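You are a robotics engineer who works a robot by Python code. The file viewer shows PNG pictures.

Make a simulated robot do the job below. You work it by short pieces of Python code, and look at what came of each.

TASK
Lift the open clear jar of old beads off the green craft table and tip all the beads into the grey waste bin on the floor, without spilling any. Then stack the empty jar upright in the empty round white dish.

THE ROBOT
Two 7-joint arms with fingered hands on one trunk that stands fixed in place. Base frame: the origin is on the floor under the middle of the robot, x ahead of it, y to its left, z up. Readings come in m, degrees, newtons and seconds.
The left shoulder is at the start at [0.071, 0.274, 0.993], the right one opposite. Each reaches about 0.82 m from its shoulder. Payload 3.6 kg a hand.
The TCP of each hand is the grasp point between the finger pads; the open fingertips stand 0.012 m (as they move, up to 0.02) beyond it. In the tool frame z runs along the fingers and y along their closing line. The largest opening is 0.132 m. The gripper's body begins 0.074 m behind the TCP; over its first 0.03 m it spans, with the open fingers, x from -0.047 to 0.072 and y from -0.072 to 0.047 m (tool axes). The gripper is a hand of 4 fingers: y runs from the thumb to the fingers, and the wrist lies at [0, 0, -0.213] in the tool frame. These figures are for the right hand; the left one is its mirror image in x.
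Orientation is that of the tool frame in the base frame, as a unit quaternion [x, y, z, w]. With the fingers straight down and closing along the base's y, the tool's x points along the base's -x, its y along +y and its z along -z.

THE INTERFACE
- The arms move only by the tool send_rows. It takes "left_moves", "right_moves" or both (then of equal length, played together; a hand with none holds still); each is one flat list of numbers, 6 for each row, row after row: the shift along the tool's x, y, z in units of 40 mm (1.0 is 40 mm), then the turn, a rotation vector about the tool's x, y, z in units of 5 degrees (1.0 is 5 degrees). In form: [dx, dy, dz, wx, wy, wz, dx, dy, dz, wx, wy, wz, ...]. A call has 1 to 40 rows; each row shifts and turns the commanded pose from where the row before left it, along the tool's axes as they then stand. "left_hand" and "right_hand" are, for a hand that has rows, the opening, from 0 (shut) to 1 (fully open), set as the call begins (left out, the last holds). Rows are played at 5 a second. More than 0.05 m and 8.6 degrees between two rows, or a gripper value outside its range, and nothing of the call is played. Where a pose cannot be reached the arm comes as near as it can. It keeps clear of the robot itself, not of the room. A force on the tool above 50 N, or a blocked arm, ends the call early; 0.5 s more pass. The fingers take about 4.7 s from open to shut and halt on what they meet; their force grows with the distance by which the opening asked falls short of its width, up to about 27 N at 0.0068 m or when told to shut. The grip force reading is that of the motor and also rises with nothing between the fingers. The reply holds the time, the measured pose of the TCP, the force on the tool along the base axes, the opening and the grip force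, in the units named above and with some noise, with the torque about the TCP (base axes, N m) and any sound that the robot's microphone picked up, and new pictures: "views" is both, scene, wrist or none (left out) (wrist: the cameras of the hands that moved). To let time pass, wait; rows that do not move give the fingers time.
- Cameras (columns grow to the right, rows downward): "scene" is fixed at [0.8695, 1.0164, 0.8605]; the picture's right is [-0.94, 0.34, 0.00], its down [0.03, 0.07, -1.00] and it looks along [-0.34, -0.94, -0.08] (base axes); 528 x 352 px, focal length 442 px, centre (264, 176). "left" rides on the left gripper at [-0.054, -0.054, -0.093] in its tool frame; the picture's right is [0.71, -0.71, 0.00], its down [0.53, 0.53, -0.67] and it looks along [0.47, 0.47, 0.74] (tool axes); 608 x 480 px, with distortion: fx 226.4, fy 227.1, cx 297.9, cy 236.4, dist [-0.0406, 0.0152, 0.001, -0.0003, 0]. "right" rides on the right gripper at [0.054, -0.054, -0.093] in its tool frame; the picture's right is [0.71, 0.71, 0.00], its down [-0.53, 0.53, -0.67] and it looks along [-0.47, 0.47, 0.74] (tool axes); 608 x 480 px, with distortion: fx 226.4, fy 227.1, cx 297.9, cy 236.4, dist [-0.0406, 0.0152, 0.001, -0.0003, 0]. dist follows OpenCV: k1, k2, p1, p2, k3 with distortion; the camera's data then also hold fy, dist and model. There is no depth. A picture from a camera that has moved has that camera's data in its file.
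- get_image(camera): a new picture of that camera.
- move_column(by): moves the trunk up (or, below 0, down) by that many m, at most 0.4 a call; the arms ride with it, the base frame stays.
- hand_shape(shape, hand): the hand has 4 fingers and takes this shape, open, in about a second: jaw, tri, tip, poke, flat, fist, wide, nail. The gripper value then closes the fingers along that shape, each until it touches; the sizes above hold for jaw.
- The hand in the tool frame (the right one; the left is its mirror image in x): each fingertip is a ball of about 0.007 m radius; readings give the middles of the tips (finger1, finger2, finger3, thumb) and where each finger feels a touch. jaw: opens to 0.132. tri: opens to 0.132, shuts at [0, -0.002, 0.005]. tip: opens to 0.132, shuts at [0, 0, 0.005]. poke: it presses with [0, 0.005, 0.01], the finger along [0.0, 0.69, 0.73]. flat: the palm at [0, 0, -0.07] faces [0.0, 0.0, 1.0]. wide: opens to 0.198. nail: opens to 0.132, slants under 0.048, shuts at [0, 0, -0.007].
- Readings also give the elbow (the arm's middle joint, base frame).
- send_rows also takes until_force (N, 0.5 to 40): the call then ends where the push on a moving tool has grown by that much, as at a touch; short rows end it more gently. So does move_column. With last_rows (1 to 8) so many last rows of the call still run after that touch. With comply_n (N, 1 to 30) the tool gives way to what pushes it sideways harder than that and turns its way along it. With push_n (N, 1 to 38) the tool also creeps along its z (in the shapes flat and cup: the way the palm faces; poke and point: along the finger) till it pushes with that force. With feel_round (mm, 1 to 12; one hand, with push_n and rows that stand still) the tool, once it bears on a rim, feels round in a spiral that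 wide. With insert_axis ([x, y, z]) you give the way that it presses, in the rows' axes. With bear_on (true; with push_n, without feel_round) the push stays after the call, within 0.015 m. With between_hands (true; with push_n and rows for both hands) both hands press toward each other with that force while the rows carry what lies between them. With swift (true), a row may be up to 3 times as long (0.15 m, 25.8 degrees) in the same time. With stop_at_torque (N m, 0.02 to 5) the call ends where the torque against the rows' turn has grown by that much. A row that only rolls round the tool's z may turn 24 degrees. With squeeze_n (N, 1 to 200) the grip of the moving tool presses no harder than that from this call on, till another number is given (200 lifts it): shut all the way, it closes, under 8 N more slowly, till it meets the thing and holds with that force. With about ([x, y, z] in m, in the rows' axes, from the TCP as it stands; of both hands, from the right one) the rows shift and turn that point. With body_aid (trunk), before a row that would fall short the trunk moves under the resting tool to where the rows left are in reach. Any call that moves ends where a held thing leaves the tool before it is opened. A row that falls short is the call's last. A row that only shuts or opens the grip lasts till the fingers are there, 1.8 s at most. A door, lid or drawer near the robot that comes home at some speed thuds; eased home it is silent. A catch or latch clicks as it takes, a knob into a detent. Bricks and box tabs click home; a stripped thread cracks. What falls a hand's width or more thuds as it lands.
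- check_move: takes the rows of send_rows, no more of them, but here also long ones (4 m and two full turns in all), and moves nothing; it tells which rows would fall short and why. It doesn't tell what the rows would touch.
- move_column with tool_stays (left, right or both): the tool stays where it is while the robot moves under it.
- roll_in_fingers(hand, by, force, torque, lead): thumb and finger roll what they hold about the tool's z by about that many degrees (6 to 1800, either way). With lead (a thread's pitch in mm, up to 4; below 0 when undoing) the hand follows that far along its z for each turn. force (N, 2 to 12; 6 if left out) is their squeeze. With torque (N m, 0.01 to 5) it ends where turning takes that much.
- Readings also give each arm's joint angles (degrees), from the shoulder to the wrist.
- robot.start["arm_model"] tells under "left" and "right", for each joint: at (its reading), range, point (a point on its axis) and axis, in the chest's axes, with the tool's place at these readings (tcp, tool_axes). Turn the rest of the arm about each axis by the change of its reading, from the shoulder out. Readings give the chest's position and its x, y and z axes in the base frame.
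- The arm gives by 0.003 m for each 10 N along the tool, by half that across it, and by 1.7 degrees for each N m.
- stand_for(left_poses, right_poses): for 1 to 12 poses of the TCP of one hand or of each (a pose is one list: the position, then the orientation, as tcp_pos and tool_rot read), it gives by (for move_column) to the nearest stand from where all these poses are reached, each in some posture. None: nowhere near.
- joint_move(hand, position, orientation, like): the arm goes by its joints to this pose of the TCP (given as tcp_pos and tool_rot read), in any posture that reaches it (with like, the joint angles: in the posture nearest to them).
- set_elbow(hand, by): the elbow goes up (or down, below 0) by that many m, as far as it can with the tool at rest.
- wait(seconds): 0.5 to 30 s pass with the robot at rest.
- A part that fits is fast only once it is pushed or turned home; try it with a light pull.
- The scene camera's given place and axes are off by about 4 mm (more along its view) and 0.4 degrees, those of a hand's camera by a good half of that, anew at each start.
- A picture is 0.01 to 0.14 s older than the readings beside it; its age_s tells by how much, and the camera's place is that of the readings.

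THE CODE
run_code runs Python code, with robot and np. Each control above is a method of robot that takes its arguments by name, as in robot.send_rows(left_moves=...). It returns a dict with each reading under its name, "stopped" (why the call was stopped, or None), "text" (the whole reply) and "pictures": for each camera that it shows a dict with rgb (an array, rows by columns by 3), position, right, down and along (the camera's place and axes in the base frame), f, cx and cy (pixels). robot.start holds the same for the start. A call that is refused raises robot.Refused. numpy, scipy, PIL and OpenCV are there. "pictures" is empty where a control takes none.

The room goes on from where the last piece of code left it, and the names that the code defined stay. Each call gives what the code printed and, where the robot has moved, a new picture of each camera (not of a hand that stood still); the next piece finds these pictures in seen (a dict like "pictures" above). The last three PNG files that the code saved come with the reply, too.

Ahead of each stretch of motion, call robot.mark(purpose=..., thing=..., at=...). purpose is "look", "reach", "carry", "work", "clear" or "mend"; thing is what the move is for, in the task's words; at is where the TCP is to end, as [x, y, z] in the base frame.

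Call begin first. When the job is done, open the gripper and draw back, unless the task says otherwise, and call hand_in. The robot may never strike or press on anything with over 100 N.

Request:
begin()

```text
The code runs in /workdir/runs/start0.
t: 0.0
left_tcp_pos: [0.4186, 0.0328, 1.0087]
left_tool_rot: [0.0, 1.0, 0.001, 0.0]
left_force: [0.2, 0.1, -0.6]
left_moment: [-0.01, 0.0, -0.01]
left_gripper_width: 0.1318
left_gripper_force: 0.1
left_shape: jaw
left_fingertips: [[-0.0734, 0.0006, 0.0049], [0.0005, 0.0734, 0.0043], [0.0733, -0.0004, 0.0052], [0.0003, -0.0729, 0.0048]]
left_joint angles: [119.8, 36.2, -64.3, 85.6, -65.2, 105.7, -8.4]
left_elbow: [0.3489, 0.2985, 1.1303]
right_tcp_pos: [0.3529, -0.4282, 1.0161]
right_tool_rot: [0.0, 1.0, 0.0, -0.002]
right_force: [0.3, 0.0, -0.9]
right_moment: [0.01, -0.01, 0.02]
right_gripper_width: 0.1317
right_gripper_force: 0.1
right_shape: jaw
right_fingertips: [[0.0719, -0.0006, 0.0048], [-0.0002, 0.0725, 0.0051], [-0.0721, 0.0001, 0.0047], [-0.0004, -0.073, 0.005]]
right_joint angles: [101.6, 102.4, -56.9, 108.1, -60.2, 115.2, 127.9]
right_elbow: [0.1355, -0.5626, 1.0949]
trunk travel left (down, up): [-0.246, 0.43]
chest position: [0.0304, 0.0002, 0.9687]
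chest axes: [[0.9898, 0.0002, -0.1422], [-0.0002, 1.0, 0.0], [0.1422, 0.0, 0.9898]]
at 0 s; pictures: scene, right, left
```

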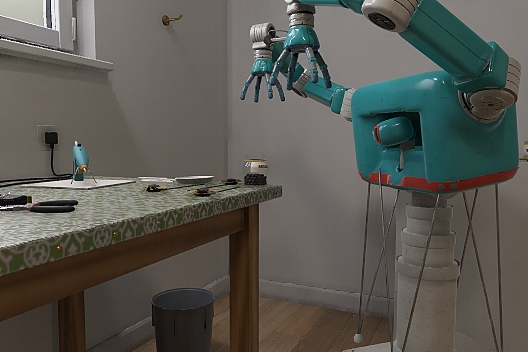

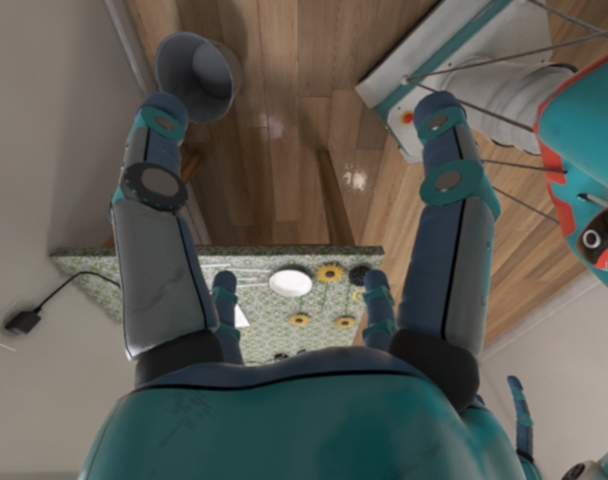

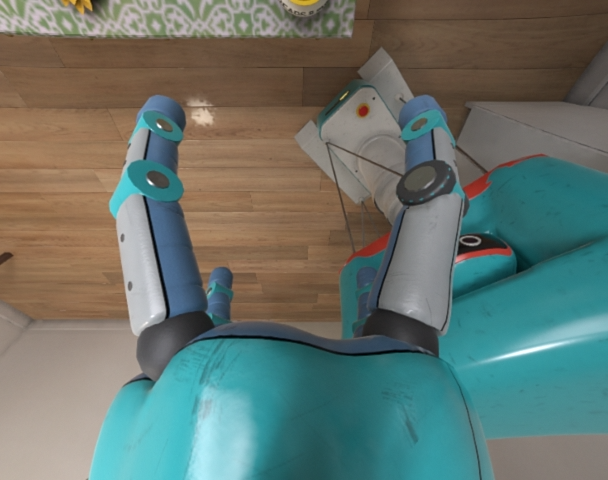

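```python
from PIL import Image
import json
S=robot.start
print(S.keys())
for k,p in S['pictures'].items():
    print(k,{a:(b if a!='rgb' else b.shape) for a,b in p.items()})
print(S['arm_model'])
def crop(p,box,s,name):
    im=Image.fromarray(p['rgb'] if isinstance(p,dict) else p).crop(box); im=im.resize((im.width*s,im.height*s),Image.BICUBIC); im.save(name)
P=S['pictures']
crop(P['scene'],(120,130,300,230),6,'a.png')
crop(P['right'],(200,220,420,380),5,'b.png')
crop(P['left'],(200,0,400,100),5,'c.png')
```

```text
dict_keys(['stopped', 'text', 't', 'left_tcp_pos', 'left_tool_rot', 'left_force', 'left_moment', 'left_gripper_width', 'left_gripper_force', 'left_shape', 'left_fingertips', 'left_joint angles', 'left_elbow', 'right_tcp_pos', 'right_tool_rot', 'right_force', 'right_moment', 'right_gripper_width', 'right_gripper_force', 'right_shape', 'right_fingertips', 'right_joint angles', 'right_elbow', 'trunk travel left (down, up)', 'chest position', 'chest axes', 'pictures', 'arm_model'])
scene {'position': array([0.8695, 1.0164, 0.8605]), 'right': array([-0.9393,  0.3431,  0.    ]), 'down': array([ 0.0264,  0.0724, -0.997 ]), 'along': array([-0.3421, -0.9365, -0.0771]), 'f': 442.0, 'cx': 264.0, 'cy': 176.0, 'age_s': 0.123, 'rgb': (352, 528, 3)}
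right {'position': array([ 0.2988, -0.4801,  1.1095]), 'right': array([-0.7072,  0.707 , -0.    ]), 'down': array([0.5263, 0.5265, 0.6678]), 'along': array([ 0.4721,  0.4723, -0.7444]), 'f': 226.4, 'cx': 297.9, 'cy': 236.4, 'fy': 227.1, 'dist': array([-0.0406,  0.0152,  0.001 , -0.0003,  0.    ]), 'model': 'radial', 'age_s': 0.125, 'rgb': (480, 608, 3)}
left {'position': array([ 0.4717, -0.0217,  1.1003]), 'right': array([-7.061e-01, -7.081e-01,  2.000e-04]), 'down': array([-0.5268,  0.5254,  0.6682]), 'along': array([-0.4733,  0.4717, -0.7439]), 'f': 226.4, 'cx': 297.9, 'cy': 236.4, 'fy': 227.1, 'dist': array([-0.0406,  0.0152,  0.001 , -0.0003,  0.    ]), 'model': 'radial', 'age_s': 0.133, 'rgb': (480, 608, 3)}
{'left': {'at': [119.8, 36.23, -64.3, 85.6, -65.19, 105.72, -8.43], 'range': [[-66.0, 170.0], [-23.0, 147.0], [-147.0, 147.0], [2.0, 144.0], [-164.0, 164.0], [-115.0, 115.0], [-172.0, 172.0]], 'point': [[0.0189, 0.2146, 0.0014], [0.0363, 0.2738, 0.0301], [0.1131, 0.2899, 0.0813], [0.2933, 0.2995, 0.2077], [0.3264, 0.2189, 0.2496], [0.3464, 0.0325, 0.3061], [0.3543, 0.0325, 0.2517]], 'axis': [[0.0003, -0.9554, -0.2955], [-0.4978, -0.2564, 0.8286], [-0.8198, -0.1729, -0.546], [0.5713, -0.1813, -0.8004], [-0.1021, 0.952, -0.2886], [0.9789, 0.1478, 0.1411], [-0.1427, 0.0001, 0.9898]], 'slides': [False, False, False, False, False, False, False], 'tcp': [0.3768, 0.0325, 0.0954], 'tool_axes': [[-0.9898, -0.0012, -0.1427], [-0.0011, 1.0, -0.0003], [0.1427, -0.0001, -0.9898]]}, 'right': {'at': [101.64, 102.37, -56.87, 108.08, -60.15, 115.25, 127.85], 'range': [[-66.0, 170.0], [-23.0, 147.0], [-147.0, 147.0], [2.0, 144.0], [-164.0, 164.0], [-115.0, 115.0], [-172.0, 172.0]], 'point': [[0.0189, -0.2145, 0.0014], [0.0386, -0.2754, 0.0245], [0.0463, -0.3641, 0.0536], [0.0848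, -0.5628, 0.1405], [0.153, -0.5354, 0.2032], [0.2795, -0.4266, 0.3058], [0.2873, -0.4267, 0.2513]], 'axis': [[-0.0003, -0.9553, 0.2956], [0.2026, -0.2895, -0.9355], [0.082, -0.9469, 0.3108], [-0.703, 0.1661, 0.6915], [0.6461, 0.5555, 0.5235], [-0.6076, 0.7894, -0.0876], [0.1421, -0.0004, -0.9899]], 'slides': [False, False, False, False, False, False, False], 'tcp': [0.3098, -0.4267, 0.095], 'tool_axes': [[-0.9899, -0.0004, -0.1421], [-0.0003, 1.0, -0.0005], [0.1421, -0.0004, -0.9899]]}}
at 0 s; pictures: a.png, b.png, c.png
```

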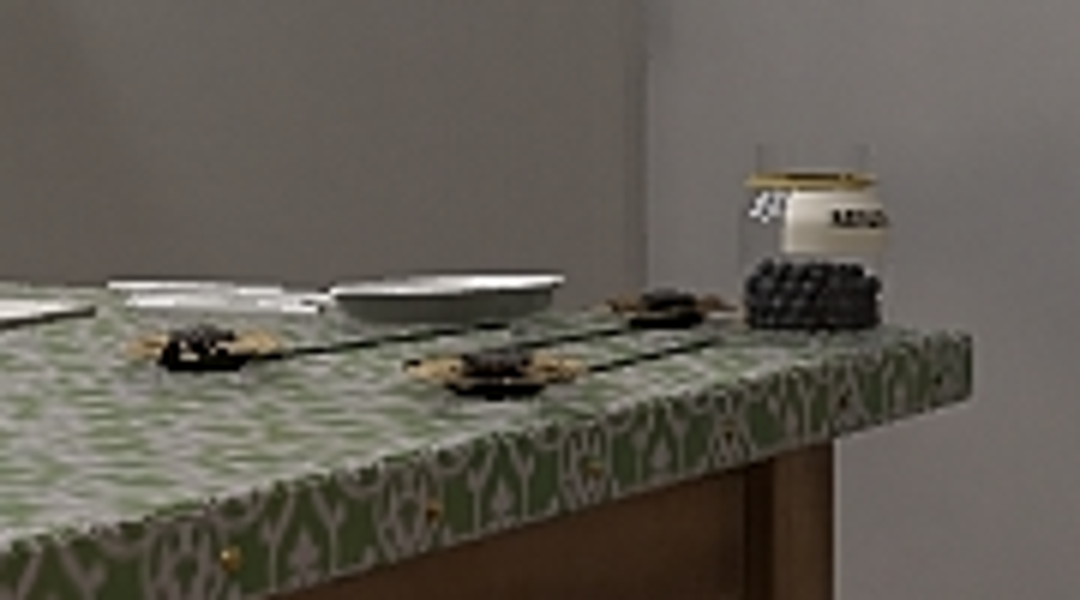

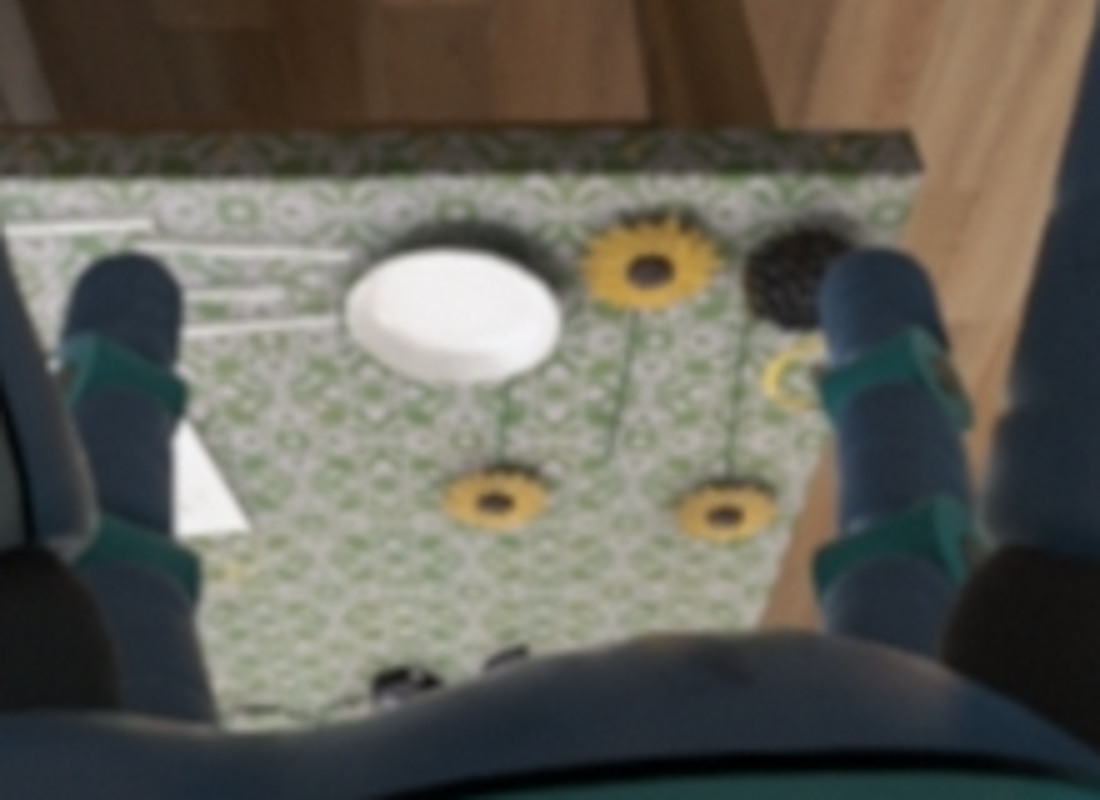

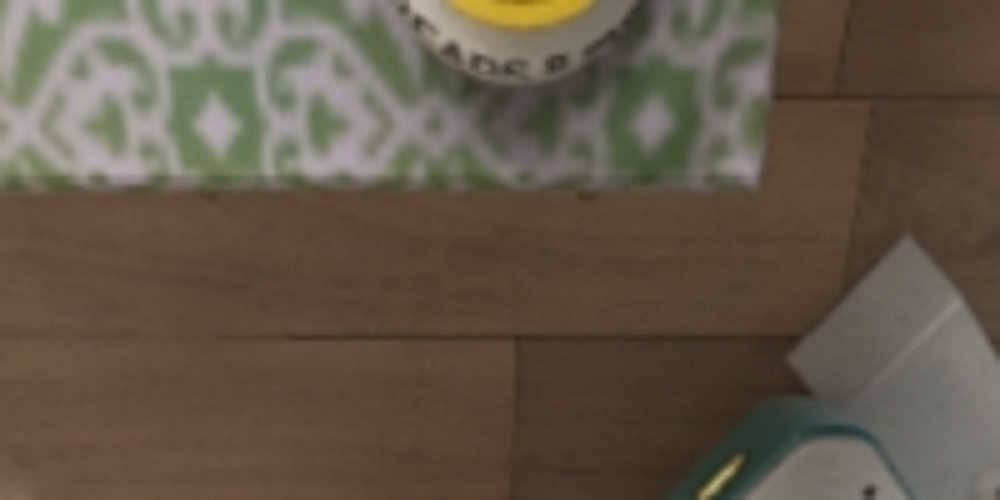

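```python
import cv2
from scipy.spatial.transform import Rotation as R
def ray(p,u,v):
    if 'dist' in p:
        K=np.array([[p['f'],0,p['cx']],[0,p['fy'],p['cy']],[0,0,1]])
        x,y=cv2.undistortPoints(np.array([[[u,v]]],float),K,np.array(p['dist']))[0,0]
    else:
        x,y=(u-p['cx'])/p['f'],(v-p['cy'])/p['f']
    d=x*np.array(p['right'])+y*np.array(p['down'])+np.array(p['along'])
    return np.array(p['position']),d/np.linalg.norm(d)
def proj(p,X):
    X=np.atleast_2d(X)-p['position']
    c=np.stack([X@p['right'],X@p['down'],X@p['along']],1)
    K=np.array([[p['f'],0,p['cx']],[0,p.get('fy',p['f']),p['cy']],[0,0,1]])
    return cv2.projectPoints(c,np.zeros(3),np.zeros(3),K,np.array(p.get('dist',np.zeros(5)),float))[0][:,0]
def tri(*rs):
    A=np.zeros((3,3));b=np.zeros(3)
    for o,d in rs:
        M=np.eye(3)-np.outer(d,d);A+=M;b+=M@o
    X=np.linalg.solve(A,b)
    return X,[np.linalg.norm(np.cross(X-o,d)) for o,d in rs]
def onz(p,u,v,z):
    o,d=ray(p,u,v);return o+d*(z-o[2])/d[2]
np.set_printoptions(precision=4,suppress=True)
sc=lambda u,v:ray(P['scene'],120+u/6-.5,130+v/6-.5)
rc=lambda u,v:ray(P['right'],200+u/5-.5,220+v/5-.5)
lc=lambda u,v:ray(P['left'],200+u/5-.5,v/5-.5)
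print('corner',tri(sc(972,337),rc(924,172),lc(757,188)))
print('corner rl',tri(rc(924,172),lc(757,188)))
print('flower1',tri(sc(668,295),rc(650,270)))
print('flower2',tri(sc(495,355),rc(726,516)))
print('flower3',tri(sc(203,332),rc(494,502)))
print('dish',tri(sc(447,284),rc(453,316)))
print('beads',tri(sc(812,295),rc(803,280)))
print('ring',tri(sc(812,181),rc(812,378)))
crop(P['scene'],(130,270,240,352),8,'a.png')
crop(P['right'],(140,15,260,135),7,'b.png')
crop(P['scene'],(235,145,280,195),18,'c.png')
```

```text
corner (array([ 0.4259, -0.0667,  0.7443]), [np.float64(0.0014882645564499141), np.float64(0.00011862217106987219), np.float64(0.0014575301299245339)])
corner rl (array([ 0.4266, -0.067 ,  0.7445]), [np.float64(0.0007105986021297855), np.float64(0.0007105986021299989)])
flower1 (array([ 0.5491, -0.121 ,  0.7624]), [np.float64(0.0006106594872357425), np.float64(0.0006106594872358834)])
flower2 (array([0.674 , 0.1038, 0.7619]), [np.float64(0.0009247511359780301), np.float64(0.0009247511359779133)])
flower3 (array([ 0.7621, -0.0147,  0.7626]), [np.float64(0.00010291921960982243), np.float64(0.0001029192196097326)])
dish (array([ 0.639 , -0.1669,  0.7664]), [np.float64(0.0004046274487159489), np.float64(0.0004046274487157793)])
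beads (array([ 0.5   , -0.0651,  0.7652]), [np.float64(0.00019648182675836016), np.float64(0.0001964818267583255)])
ring (array([ 0.5046, -0.0628,  0.8154]), [np.float64(0.003968560654236403), np.float64(0.003968560654236513)])
at 0 s; pictures: a.png, b.png, c.png
```

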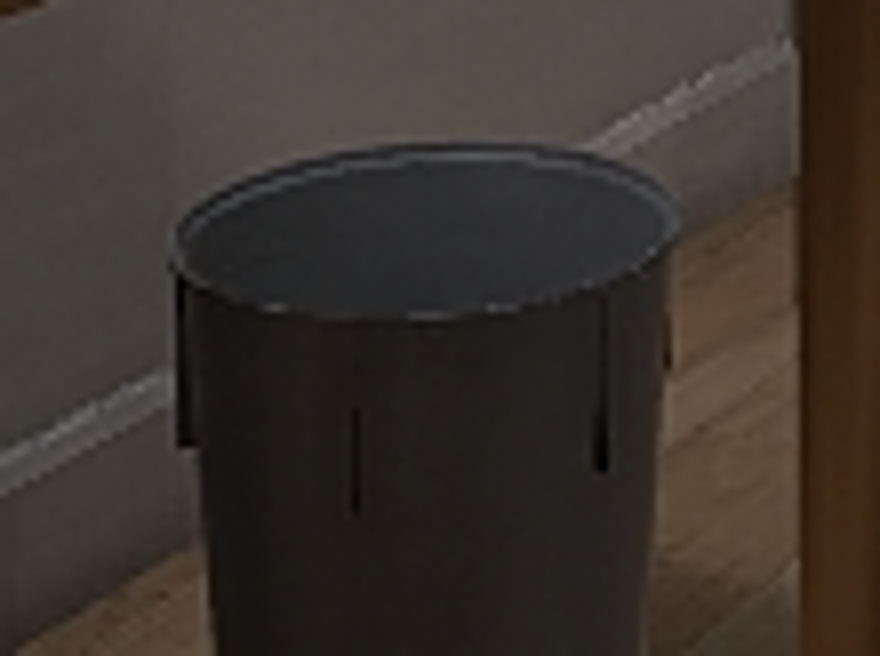

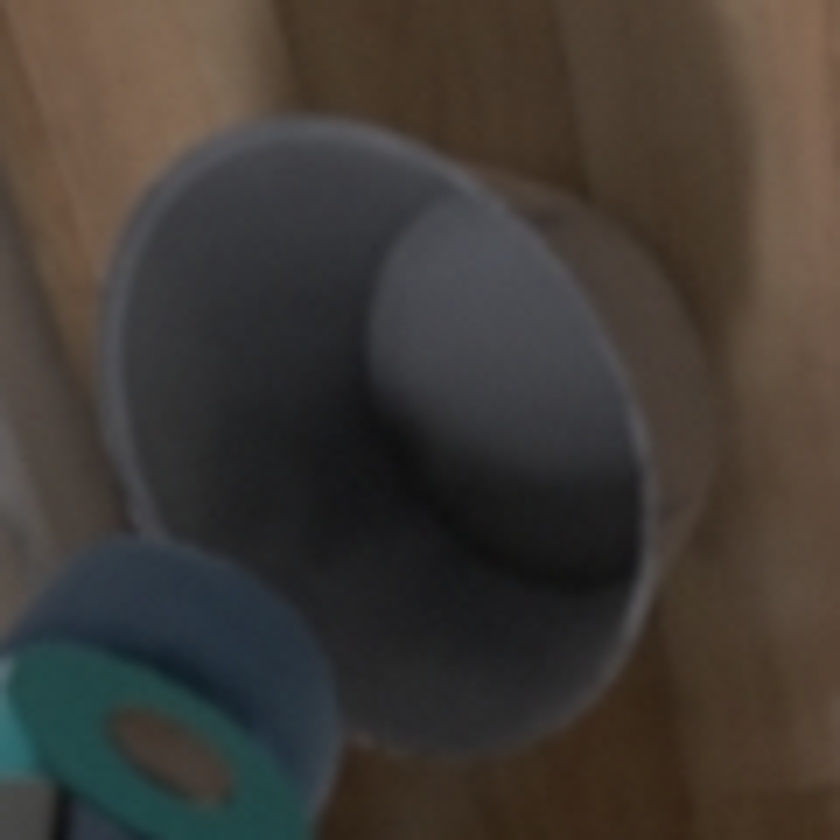

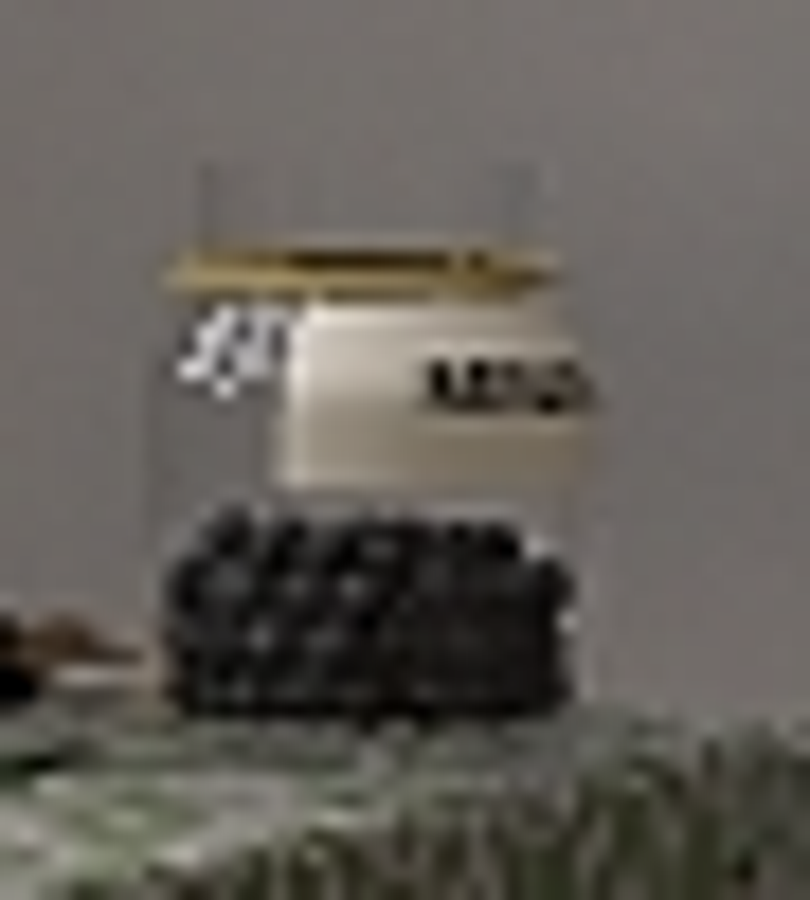

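```python
def avg(cam,n=12):
    ims=[]
    for i in range(n):
        r=robot.get_image(camera=cam); p=r['pictures'][cam]; ims.append(p['rgb'].astype(float))
    p=dict(p); p['f32']=np.mean(ims,0); p['rgb']=p['f32'].round().astype(np.uint8); return p
A={c:avg(c) for c in ['scene','right','left']}
from scipy.optimize import least_squares
def fitcircle(obs,x0):
    def res(x):
        out=[]
        for p,pts in obs:
            for u,v in pts:
                t=np.linspace(0,2*np.pi,1440)
                C=np.stack([x[0]+x[3]*np.cos(t),x[1]+x[3]*np.sin(t),x[2]+0*t],1)
                q=proj(p,C); out.append(np.min(np.hypot(q[:,0]-u,q[:,1]-v)))
        return out
    r=least_squares(res,x0,diff_step=1e-3); return r.x,np.round(r.fun,1)
s=[(130+u/8-.5,270+v/8-.5) for u,v in [(170,250),(683,220),(430,143),(430,320),(270,310),(580,298),(270,172),(600,160)]]
r=[(140+u/7-.5,15+v/7-.5) for u,v in [(310,115),(100,370),(150,195),(480,180),(600,320),(660,500),(620,670),(460,762),(135,520)]]
binf=fitcircle([(P['scene'],s),(P['right'],r)],[0.55,-0.75,0.25,0.13]);print(binf)
s=[(120+u/6-.5,130+v/6-.5) for u,v in [(330,290),(566,279)]]
r=[(200+u/5-.5,220+v/5-.5) for u,v in [(345,310),(562,325),(450,248),(462,384),(380,262),(530,275),(380,360),(530,368)]]
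dishf=fitcircle([(P['scene'],s),(P['right'],r)],[0.64,-0.167,0.766,0.05]);print(dishf)
im=A['scene']['f32'][145:195,235:280]
im=np.clip((im-70)*3.5,0,255).astype(np.uint8)
crop(im,(0,0,45,50),18,'a.png')
crop(A['right'],(335,250,395,315),14,'b.png')
crop(A['scene'],(0,0,528,352),3,'c.png')
```

```text
(array([ 0.5999, -0.634 ,  0.2688,  0.1202]), array([1.5, 1.3, 0. , 0.2, 0.4, 1.1, 0.4, 0.2, 0.1, 0.7, 0.4, 0.2, 0.7,
       0.2, 0.3, 0.6, 1.2]))
(array([ 0.641 , -0.1648,  0.7672,  0.0547]), array([0.3, 0.3, 0.2, 0.1, 0.3, 0.3, 0.6, 1. , 0.7, 0.6]))
at 0 s; pictures: a.png, b.png, c.png
```

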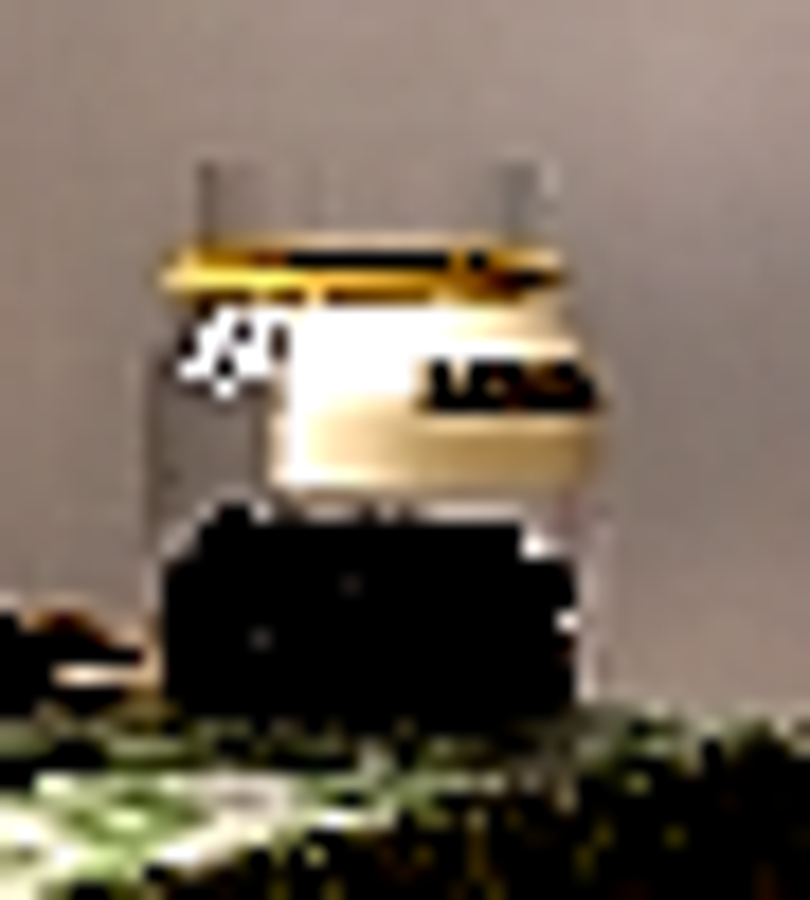

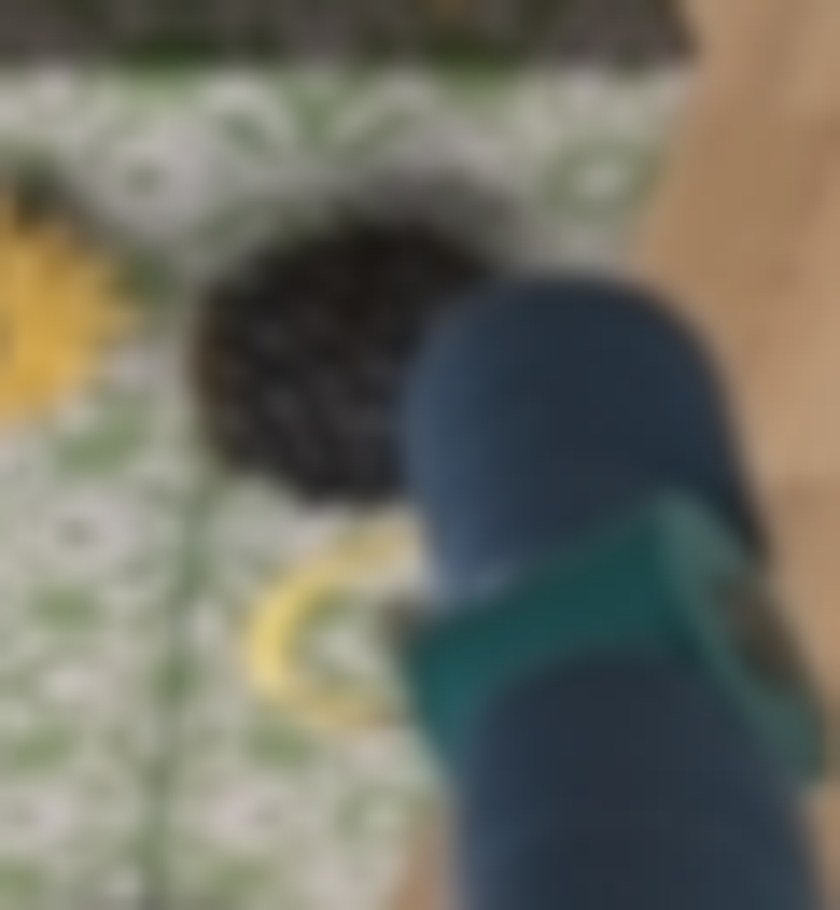

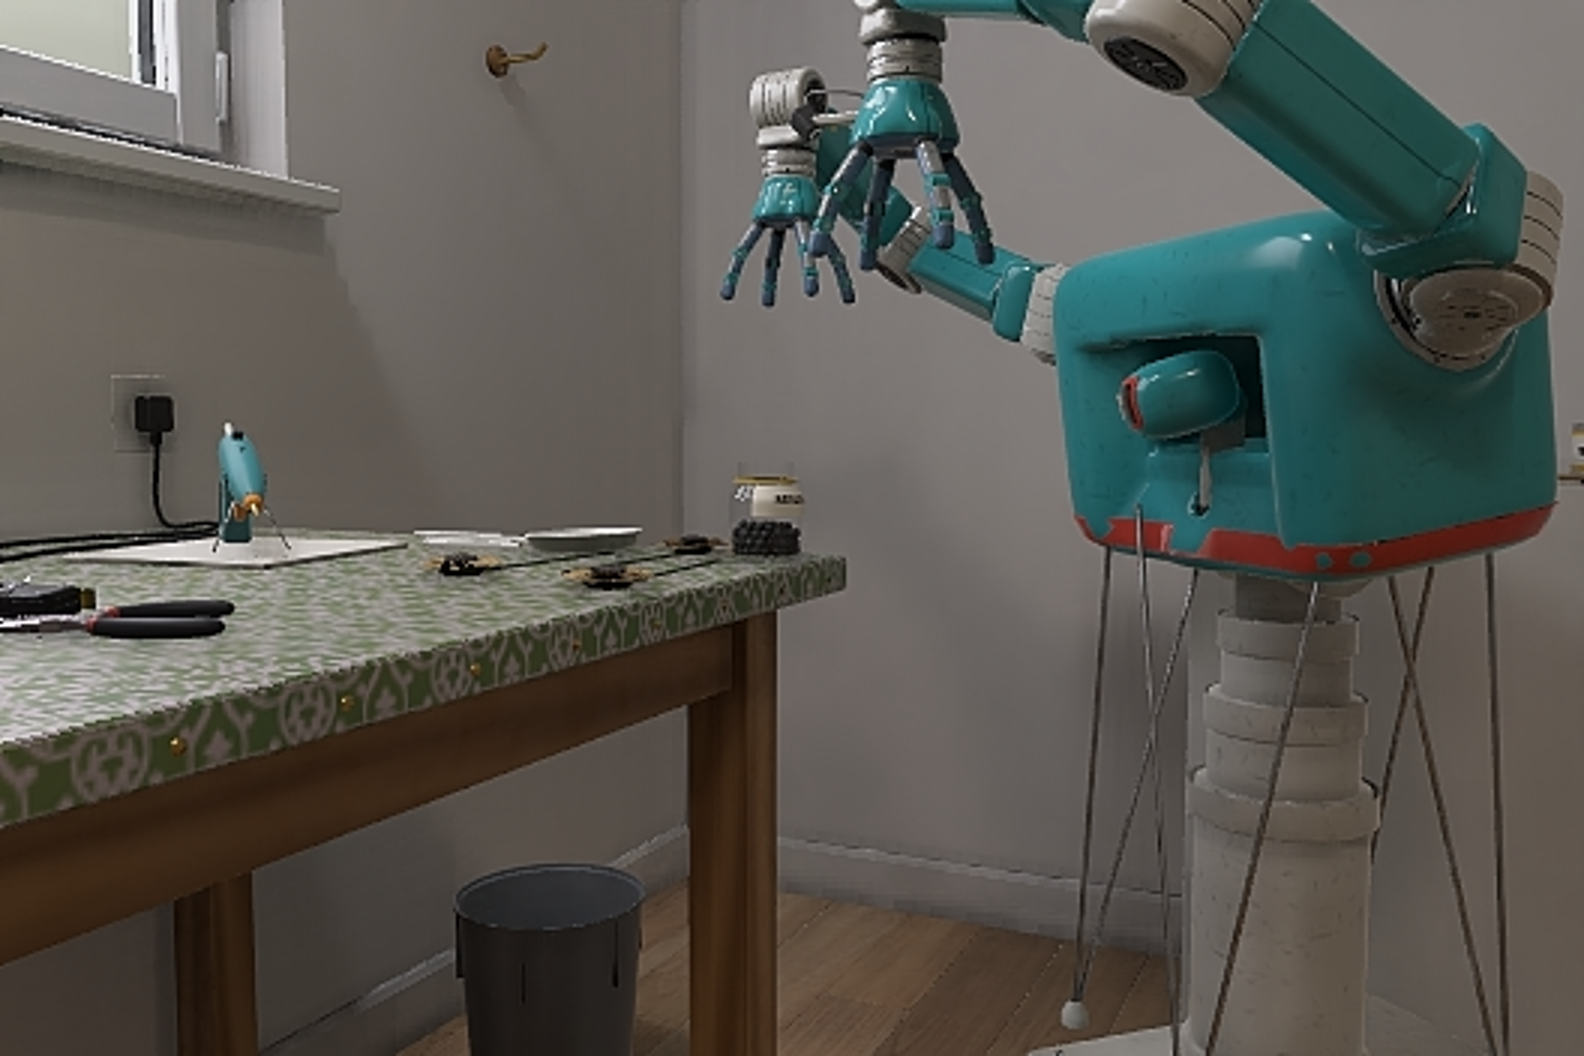

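```python
AM=S['arm_model']['right']
def fk(q,AM=AM):
    Rm=np.eye(3);t=np.zeros(3);pts=[]
    for i in range(7):
        a=np.array(AM['axis'][i]);a=a/np.linalg.norm(a);p=np.array(AM['point'][i])
        pts.append(Rm@p+t)
        Ri=R.from_rotvec(a*np.radians(q[i]-AM['at'][i])).as_matrix()
        t=Rm@(p-Ri@p)+t;Rm=Rm@Ri
    return Rm@np.array(AM['tcp'])+t,Rm@np.array(AM['tool_axes']).T,np.array(pts)
C0=np.array(S['chest position']);CA=np.array(S['chest axes']).T
def fkw(q,C=C0,CA=CA):
    p,Rm,pts=fk(q);return C+CA@p,CA@Rm,C+pts@CA.T
print(fkw(AM['at']))
def ori(head,pitch,roll=0):
    h,p=np.radians([head,pitch])
    z=np.array([np.cos(h)*np.cos(p),np.sin(h)*np.cos(p),-np.sin(p)])
    u=np.array([np.cos(h)*np.sin(p),np.sin(h)*np.sin(p),np.cos(p)])
    l=np.cross(z,u)   # picture right
    x=(u+l)/2**.5;y=(l-u)/2**.5
    return R.from_matrix(np.stack([x,y,z],1))*R.from_rotvec([0,0,np.radians(roll)])
rng=np.array(AM['range'])
def ik(pos,rot,q0,C=C0,CA=CA,w=2e-5):
    def res(q):
        p,Rm,_=fkw(q,C,CA)
        return np.r_[p-pos,0.2*(R.from_matrix(Rm)*rot.inv()).as_rotvec(),w*(q-q0)]
    r=least_squares(res,np.clip(q0,rng[:,0]+1.1,rng[:,1]-1.1),bounds=(rng[:,0]+1,rng[:,1]-1))
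    return r.x,np.linalg.norm(r.fun[:6])
for z in [0.34,0.38,0.42,0.46]:
  for p_,ro in [(50,0),(50,180),(35,0),(20,180),(0,180),(-10,180)]:
    pose=[0.60,-0.634,z]+list(ori(-35,p_,ro).as_quat())
    r=robot.stand_for(right_poses=[pose]);print(z,p_,ro,r['text'][:200])
print('far corner',onz(P['right'],51,257,0.7445), 'wall base',onz(P['right'],150,75,0),onz(P['right'],123,0,0))
crop(A['right'],(90,80,290,400),4,'a.png')
crop(A['scene'],(230,0,350,110),8,'b.png')
```

```text
(array([ 0.3506, -0.4264,  1.0187]), array([[-1.    , -0.0006, -0.0001],
       [-0.0006,  1.    , -0.0004],
       [ 0.0001, -0.0005, -1.    ]]), array([[ 0.0493, -0.2143,  0.9674],
       [ 0.0721, -0.2752,  0.9875],
       [ 0.0839, -0.3639,  1.0152],
       [ 0.1344, -0.5626,  1.0957],
       [ 0.2108, -0.5352,  1.1481],
       [ 0.3506, -0.4263,  1.2316],
       [ 0.3506, -0.4264,  1.1766]]))
0.34 50 0 by: -0.2
0.34 50 180 by: -0.2
0.34 35 0 by: -0.2
0.34 20 180 by: -0.2
0.34 0 180 by: None
0.34 -10 180 by: None
0.38 50 0 by: -0.2
0.38 50 180 by: -0.2
0.38 35 0 by: -0.2
0.38 20 180 by: -0.2
0.38 0 180 by: -0.2
0.38 -10 180 by: None
0.42 50 0 by: -0.2
0.42 50 180 by: -0.2
0.42 35 0 by: -0.2
0.42 20 180 by: -0.2
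0.42 0 180 by: -0.2
0.42 -10 180 by: -0.2
0.46 50 0 by: -0.2
0.46 50 180 by: -0.2
0.46 35 0 by: -0.2
0.46 20 180 by: -0.2
0.46 0 180 by: -0.2
0.46 -10 180 by: -0.2
far corner [ 0.9999 -0.6248  0.7445] wall base [ 0.8044 -0.8282  0.    ] [ 0.6555 -0.9755  0.    ]
at 0 s; pictures: scene, a.png, b.png
```

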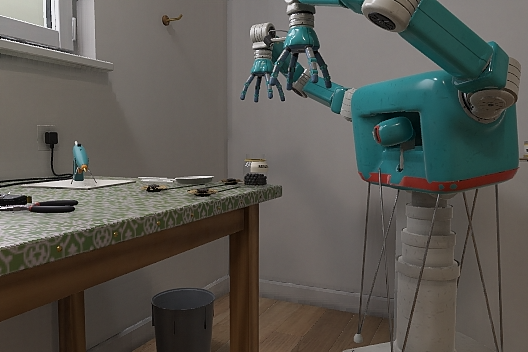

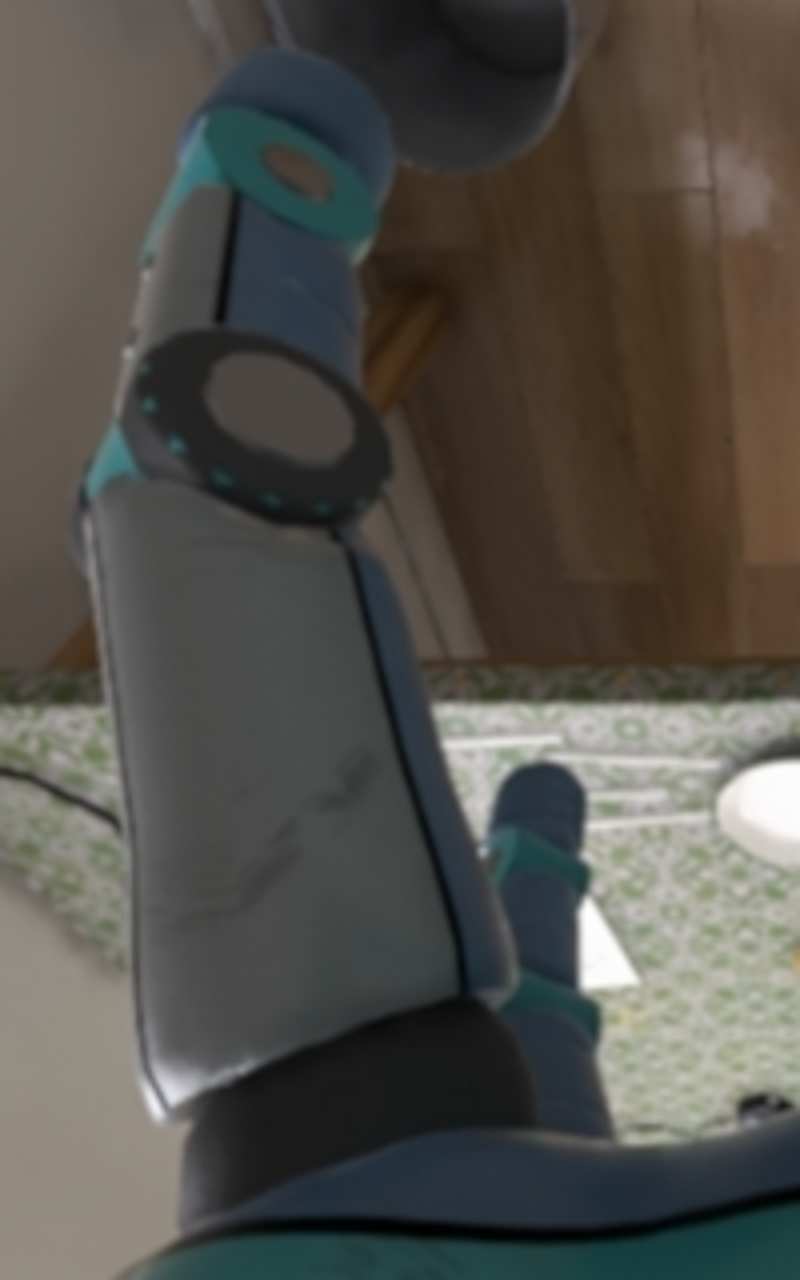

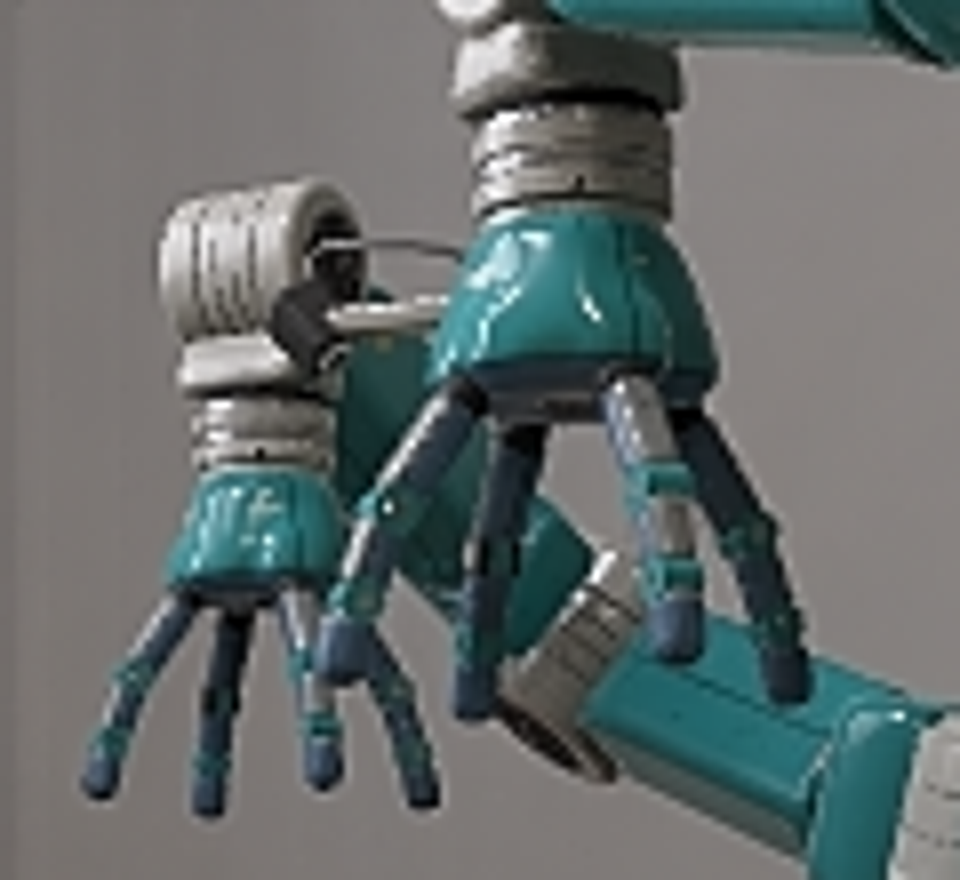

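```python
Rt=R.from_quat(S['right_tool_rot']);Tt=np.array(S['right_tcp_pos'])
def toolray(u,v):
    o,d=ray(P['right'],u,v);return Rt.inv().apply(o-Tt),Rt.inv().apply(d)
for n,(u,v),ax,val in [('thPIP',(160,182),0,.0095),('thDIP',(164,122),0,.0085),('thbase',(172,345),0,.008),('f1PIP',(446,180),1,-.009),('f1DIP',(436,122),1,-.008),('f1 base',(430,368),1,-.006)]:
    o,d=toolray(u,v);print(n,o+d*(val-o[ax])/d[ax])
J=np.array([0.5005,-0.065])
def sj(u,v):
    o,d=ray(P['scene'],235+u/18-.5,145+v/18-.5)
    n=np.r_[J-o[:2],0];n/=np.linalg.norm(n)
    X=o+d*((np.r_[J,0]-o)@n)/(d@n); return round(float(np.cross(n,X-np.r_[J,0])[2]),4),round(X[2],4)
for uv in [(195,160),(543,160),(165,275),(565,275),(370,250),(370,295),(555,305),(598,390),(598,470),(145,400),(145,560),(165,700),(578,700),(370,720),(370,520)]:print(uv,sj(*uv))
# left camera: ring and label arcs
ringL=[(200+u/5-.5,v/5-.5) for u,v in [(445,0),(520,30),(597,2),(480,22),(560,22)]]
ringR=[(335+u/14-.5,250+v/14-.5) for u,v in [(245,640),(290,560),(380,525),(290,715),(350,728)]]
ringS=[(235+u/18-.5,145+v/18-.5) for u,v in [(165,275),(565,272)]]
print(fitcircle([(P['left'],ringL),(P['right'],ringR),(P['scene'],ringS)],[0.5,-0.065,0.812,0.028]))
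labL=[(200+u/5-.5,v/5-.5) for u,v in [(392,0),(520,87),(636,2),(440,60),(600,55)]]
print([onz(P['left'],u,v,0.785) for u,v in labL])
print([np.linalg.norm(onz(P['left'],u,v,0.785)[:2]-J) for u,v in labL])
print('edge',[onz(P['right'],u,v,0.7445) for u,v in [(205,255.5),(300,255),(380,254)]],[onz(P['left'],u,v,0.7445) for u,v in [(200,37.5),(300,37.5),(50,36)]])
crop(A['scene'],(165,165,235,195),14,'a.png')
crop(A['left'],(260,0,360,50),10,'b.png')
```

```text
thPIP [ 0.0095 -0.0572 -0.0414]
thDIP [ 0.0085 -0.0683 -0.0142]
thbase [ 0.008  -0.0384 -0.0761]
f1PIP [ 0.0613 -0.009  -0.0448]
f1DIP [ 0.0706 -0.008  -0.0187]
f1 base [ 0.0406 -0.006  -0.0799]
(195, 160) (0.0237, np.float64(0.8307))
(543, 160) (-0.0262, np.float64(0.8307))
(165, 275) (0.0281, np.float64(0.8142))
(565, 275) (-0.0293, np.float64(0.8142))
(370, 250) (-0.0013, np.float64(0.8178))
(370, 295) (-0.0013, np.float64(0.8113))
(555, 305) (-0.0279, np.float64(0.8099))
(598, 390) (-0.0341, np.float64(0.7976))
(598, 470) (-0.0341, np.float64(0.7861))
(145, 400) (0.031, np.float64(0.7963))
(145, 560) (0.0311, np.float64(0.7732))
(165, 700) (0.0283, np.float64(0.753))
(578, 700) (-0.0312, np.float64(0.7529))
(370, 720) (-0.0012, np.float64(0.75))
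(370, 520) (-0.0013, np.float64(0.7789))
(array([ 0.5038, -0.0615,  0.815 ,  0.0288]), array([0.2, 0.1, 0.3, 0.2, 0.2, 0.6, 0.4, 0.3, 0.4, 0.3, 0. , 0.9]))
[array([ 0.5056, -0.028 ,  0.785 ]), array([ 0.479 , -0.0372,  0.785 ]), array([ 0.4716, -0.0617,  0.785 ]), array([ 0.4932, -0.0285,  0.785 ]), array([ 0.471 , -0.0518,  0.785 ])]
[np.float64(0.037375672699330995), np.float64(0.035175775447138104), np.float64(0.029089866256204168), np.float64(0.0372106073517753), np.float64(0.032312876983740954)]
edge [array([ 0.7278, -0.3608,  0.7445]), array([ 0.568 , -0.2039,  0.7445]), array([ 0.4333, -0.0737,  0.7445])] [array([0.555 , 0.0609, 0.7445]), array([ 0.4699, -0.0237,  0.7445]), array([0.6806, 0.1865, 0.7445])]
at 0 s; pictures: a.png, b.png
```

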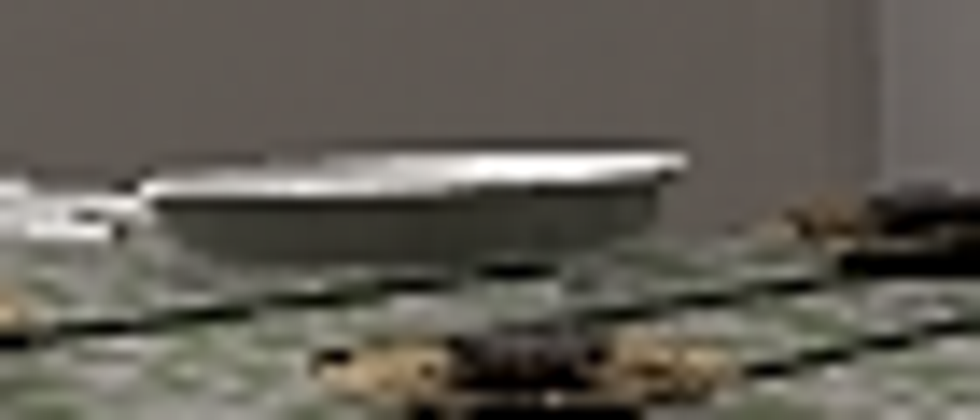

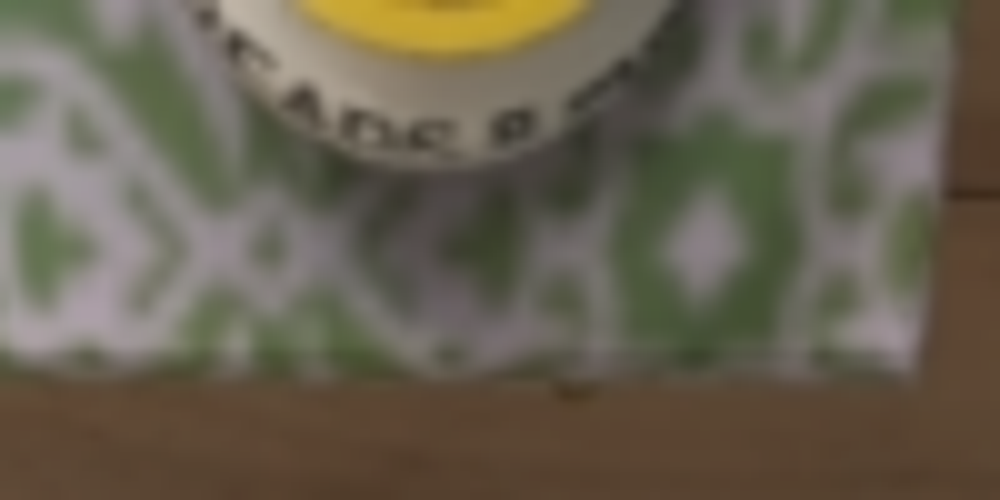

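```python
from scipy.interpolate import PchipInterpolator, CubicSpline
from scipy.spatial.transform import Slerp
J=np.array([0.5035,-0.0615]);ZT=0.748
def rows_of(p0,r0,poses):
    out=[]
    for p,r in poses:
        out+=list(r0.inv().apply(np.array(p)-p0)/0.04)+list(np.degrees((r0.inv()*r).as_rotvec())/5)
        p0,r0=np.array(p),r
    return [float(x) for x in out]
def lim(rows):
    a=np.array(rows).reshape(-1,6);return len(a),round(np.linalg.norm(a[:,:3],axis=1).max()*.04,4),round(np.linalg.norm(a[:,3:],axis=1).max()*5,2)
def ease(n,a=0.2,b=0.2):
    t=(np.arange(n)+.5)/n;v=np.minimum(1,np.minimum(t/max(a,1e-6),(1-t)/max(b,1e-6)));return np.cumsum(v)/v.sum()
def grasp_pose(J,zu,head,pitch):
    th=np.radians(90-pitch);ph=np.arctan(np.cos(th));su=0.032*np.cos(ph)
    r=ori(head,pitch);c=np.r_[J,zu-su*np.sin(th)]
    return c-0.005*r.apply([0,0,1]),r
HEAD,PITCH=15,33
G,RG=grasp_pose(J,0.8225,HEAD,PITCH)
fw=np.array([np.cos(np.radians(HEAD)),np.sin(np.radians(HEAD)),0])
PRE=G-0.05*fw+[0,0,0.07]
print(G,PRE, np.degrees((Rt.inv()*RG).as_rotvec()))
def bez(pts,s):
    pts=[np.array(p,float) for p in pts]
    while len(pts)>1:pts=[a+(b-a)*s for a,b in zip(pts,pts[1:])]
    return pts[0]
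sl=Slerp([0,1],R.concatenate([Rt,RG]))
ss=np.clip(ease(25,.15,.2),0,1)
path1=[(bez([Tt,[0.40,-0.17,0.95],PRE],s),sl(s)) for s in ss]
def sim(path,q,C=C0,every=3):
    for i,(p,r) in enumerate(path):
        q,e=ik(np.array(p),r,q,C)
        if i%every==0 or i==len(path)-1:print(i,np.round(q),round(e,4),fkw(q,C)[2][3].round(2))
    return q
q=sim(path1+[(G,RG)],np.array(AM['at']))
rows1=rows_of(Tt,Rt,path1);print(lim(rows1))
print(robot.check_move(right_moves=rows_of(Tt,Rt,path1+[(G,RG)]))['text'])
B=np.array([0.60,-0.634])
pc=[(bez([G,G+[0,0,.12],[0.42,-0.4,0.9],np.r_[B,0.60]],s),ori(HEAD+(-35-HEAD)*s,PITCH+10*s)) for s in ease(15)]
q2=sim(pc,q)
for sg in (1,-1):
    print('roll',sg)
    pp=[(np.r_[B,0.60],ori(-35,43,sg*180*s)) for s in np.linspace(0,1,13)[1:]]+[(np.r_[B,0.60+0.05*s],ori(-35,43-48*s,sg*180)) for s in np.linspace(0,1,9)[1:]]
    sim(pp,q2)
    full=path1[2::3]+[(G,RG)]+pc[2::3]+pp
    print(robot.check_move(right_moves=rows_of(Tt,Rt,full))['text'])
```

```text
[ 0.4994 -0.0626  0.8017] [ 0.4512 -0.0755  0.8717] [  65.5099  -37.7392 -133.8912]
0 [106. 102. -63. 109. -61. 114. 127.] 0.0 [ 0.13 -0.56  1.1 ]
3 [108.  96. -62. 117. -64. 111. 126.] 0.0 [ 0.17 -0.55  1.1 ]
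6 [110.  85. -61. 127. -72. 109. 124.] 0.0 [ 0.22 -0.52  1.11]
9 [111.  72. -63. 133. -82. 108. 120.] 0.0 [ 0.27 -0.48  1.11]
12 [111.  62. -67. 137. -95. 107. 111.] 0.0 [ 0.31 -0.44  1.11]
15 [ 111.   54.  -73.  140. -109.  104.   99.] 0.0 [ 0.34 -0.4   1.1 ]
18 [ 110.   50.  -81.  141. -125.   98.   84.] 0.0 [ 0.35 -0.38  1.09]
21 [ 109.   50.  -87.  141. -138.   89.   70.] 0.0 [ 0.35 -0.38  1.08]
24 [ 109.   50.  -90.  141. -142.   85.   64.] 0.0 [ 0.35 -0.39  1.08]
25 [ 101.   45.  -96.  129. -155.   78.   64.] 0.0 [ 0.37 -0.37  1.03]
(25, np.float64(0.0244), np.float64(7.45))
every row is in reach
right fingertips at the last pose, as now bent (base frame): [[0.541, -0.102, 0.844], [0.488, -0.116, 0.758], [0.462, -0.018, 0.758], [0.515, -0.003, 0.844]]
0 [ 101.   45.  -96.  129. -153.   79.   64.] 0.0 [ 0.37 -0.37  1.03]
3 [ 107.   50.  -91.  133. -140.   86.   65.] 0.0 [ 0.35 -0.39  1.07]
6 [ 105.   71.  -92.  142. -136.   85.   64.] 0.0 [ 0.29 -0.48  1.08]
9 [  93.   94. -101.  133. -148.   65.   58.] 0.0 [ 0.18 -0.56  1.06]
12 [  75.   81. -106.   87. -154.   36.   64.] 0.0 [ 0.23 -0.55  0.99]
14 [  70.   70. -107.   66. -149.   26.   63.] 0.0 [ 0.26 -0.52  0.94]
roll 1
0 [  67.   71. -101.   66. -148.   27.   74.] 0.0 [ 0.26 -0.53  0.94]
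3 [  58.   71.  -85.   66. -147.   31.  108.] 0.0 [ 0.24 -0.54  0.92]
6 [  49.   70.  -68.   66. -148.   34.  143.] 0.0 [ 0.22 -0.54  0.89]
9 [  37.   63.  -41.   65. -151.   40.  171.] 0.0 [ 0.2  -0.53  0.85]
12 [  26.   45.   -0.   67. -163.   44.  171.] 0.0127 [ 0.18 -0.49  0.77]
15 [  74.    7.  125.   72. -157.   38.   26.] 0.0 [ 0.35 -0.28  0.83]
18 [  67.    6.  123.   65. -124.   46.    3.] 0.0 [ 0.33 -0.29  0.8 ]
19 [  65.    8.  124.   60. -115.   50.   -4.] 0.0 [ 0.32 -0.3   0.79]
right hand would fall short: row 27, 28, 29, 30, 31, 32, 33, 34 (row 27: joint 5, 7 at its end (1 is at the shoulder); short by 0.004 m and 5.0 degrees; another posture of the arm reaches the last pose; with body_aid the robot looks for a place from which the rows are in reach)
right fingertips at the last pose, as now bent (base frame): [[0.636, -0.596, 0.603], [0.629, -0.591, 0.704], [0.57, -0.674, 0.704], [0.577, -0.68, 0.602]]
roll -1
0 [  73.   69. -113.   66. -150.   25.   53.] 0.0 [ 0.27 -0.52  0.95]
3 [  82.   65. -132.   65. -155.   21.   26.] 0.0 [ 0.29 -0.5   0.97]
6 [  87.   61. -146.   65. -163.   19.   -1.] 0.0 [ 0.31 -0.48  0.98]
9 [  87.   61. -146.   65. -163.   19.  -46.] 0.0 [ 0.31 -0.48  0.98]
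12 [  61.   72.  -92.   69. -163.   33. -113.] 0.0004 [ 0.24 -0.54  0.92]
15 [  85.   54. -146.   68. -163.   49.  -68.] 0.0358 [ 0.33 -0.46  0.95]
18 [  77.   45. -146.   57. -163.   69.  -60.] 0.0475 [ 0.33 -0.43  0.89]
19 [  72.   41. -146.   49. -163.   73.  -58.] 0.0484 [ 0.33 -0.42  0.87]
right hand would fall short: row 28, 29, 30, 31, 32, 33, 34 (row 28: joint 5 at its end (1 is at the shoulder); short by 0.006 m and 6.0 degrees; another posture of the arm reaches the last pose; with body_aid the robot looks for a place from which the rows are in reach)
right fingertips at the last pose, as now bent (base frame): [[0.636, -0.596, 0.603], [0.629, -0.591, 0.704], [0.57, -0.674, 0.704], [0.577, -0.68, 0.602]]
at 0 s; pictures: scene
```

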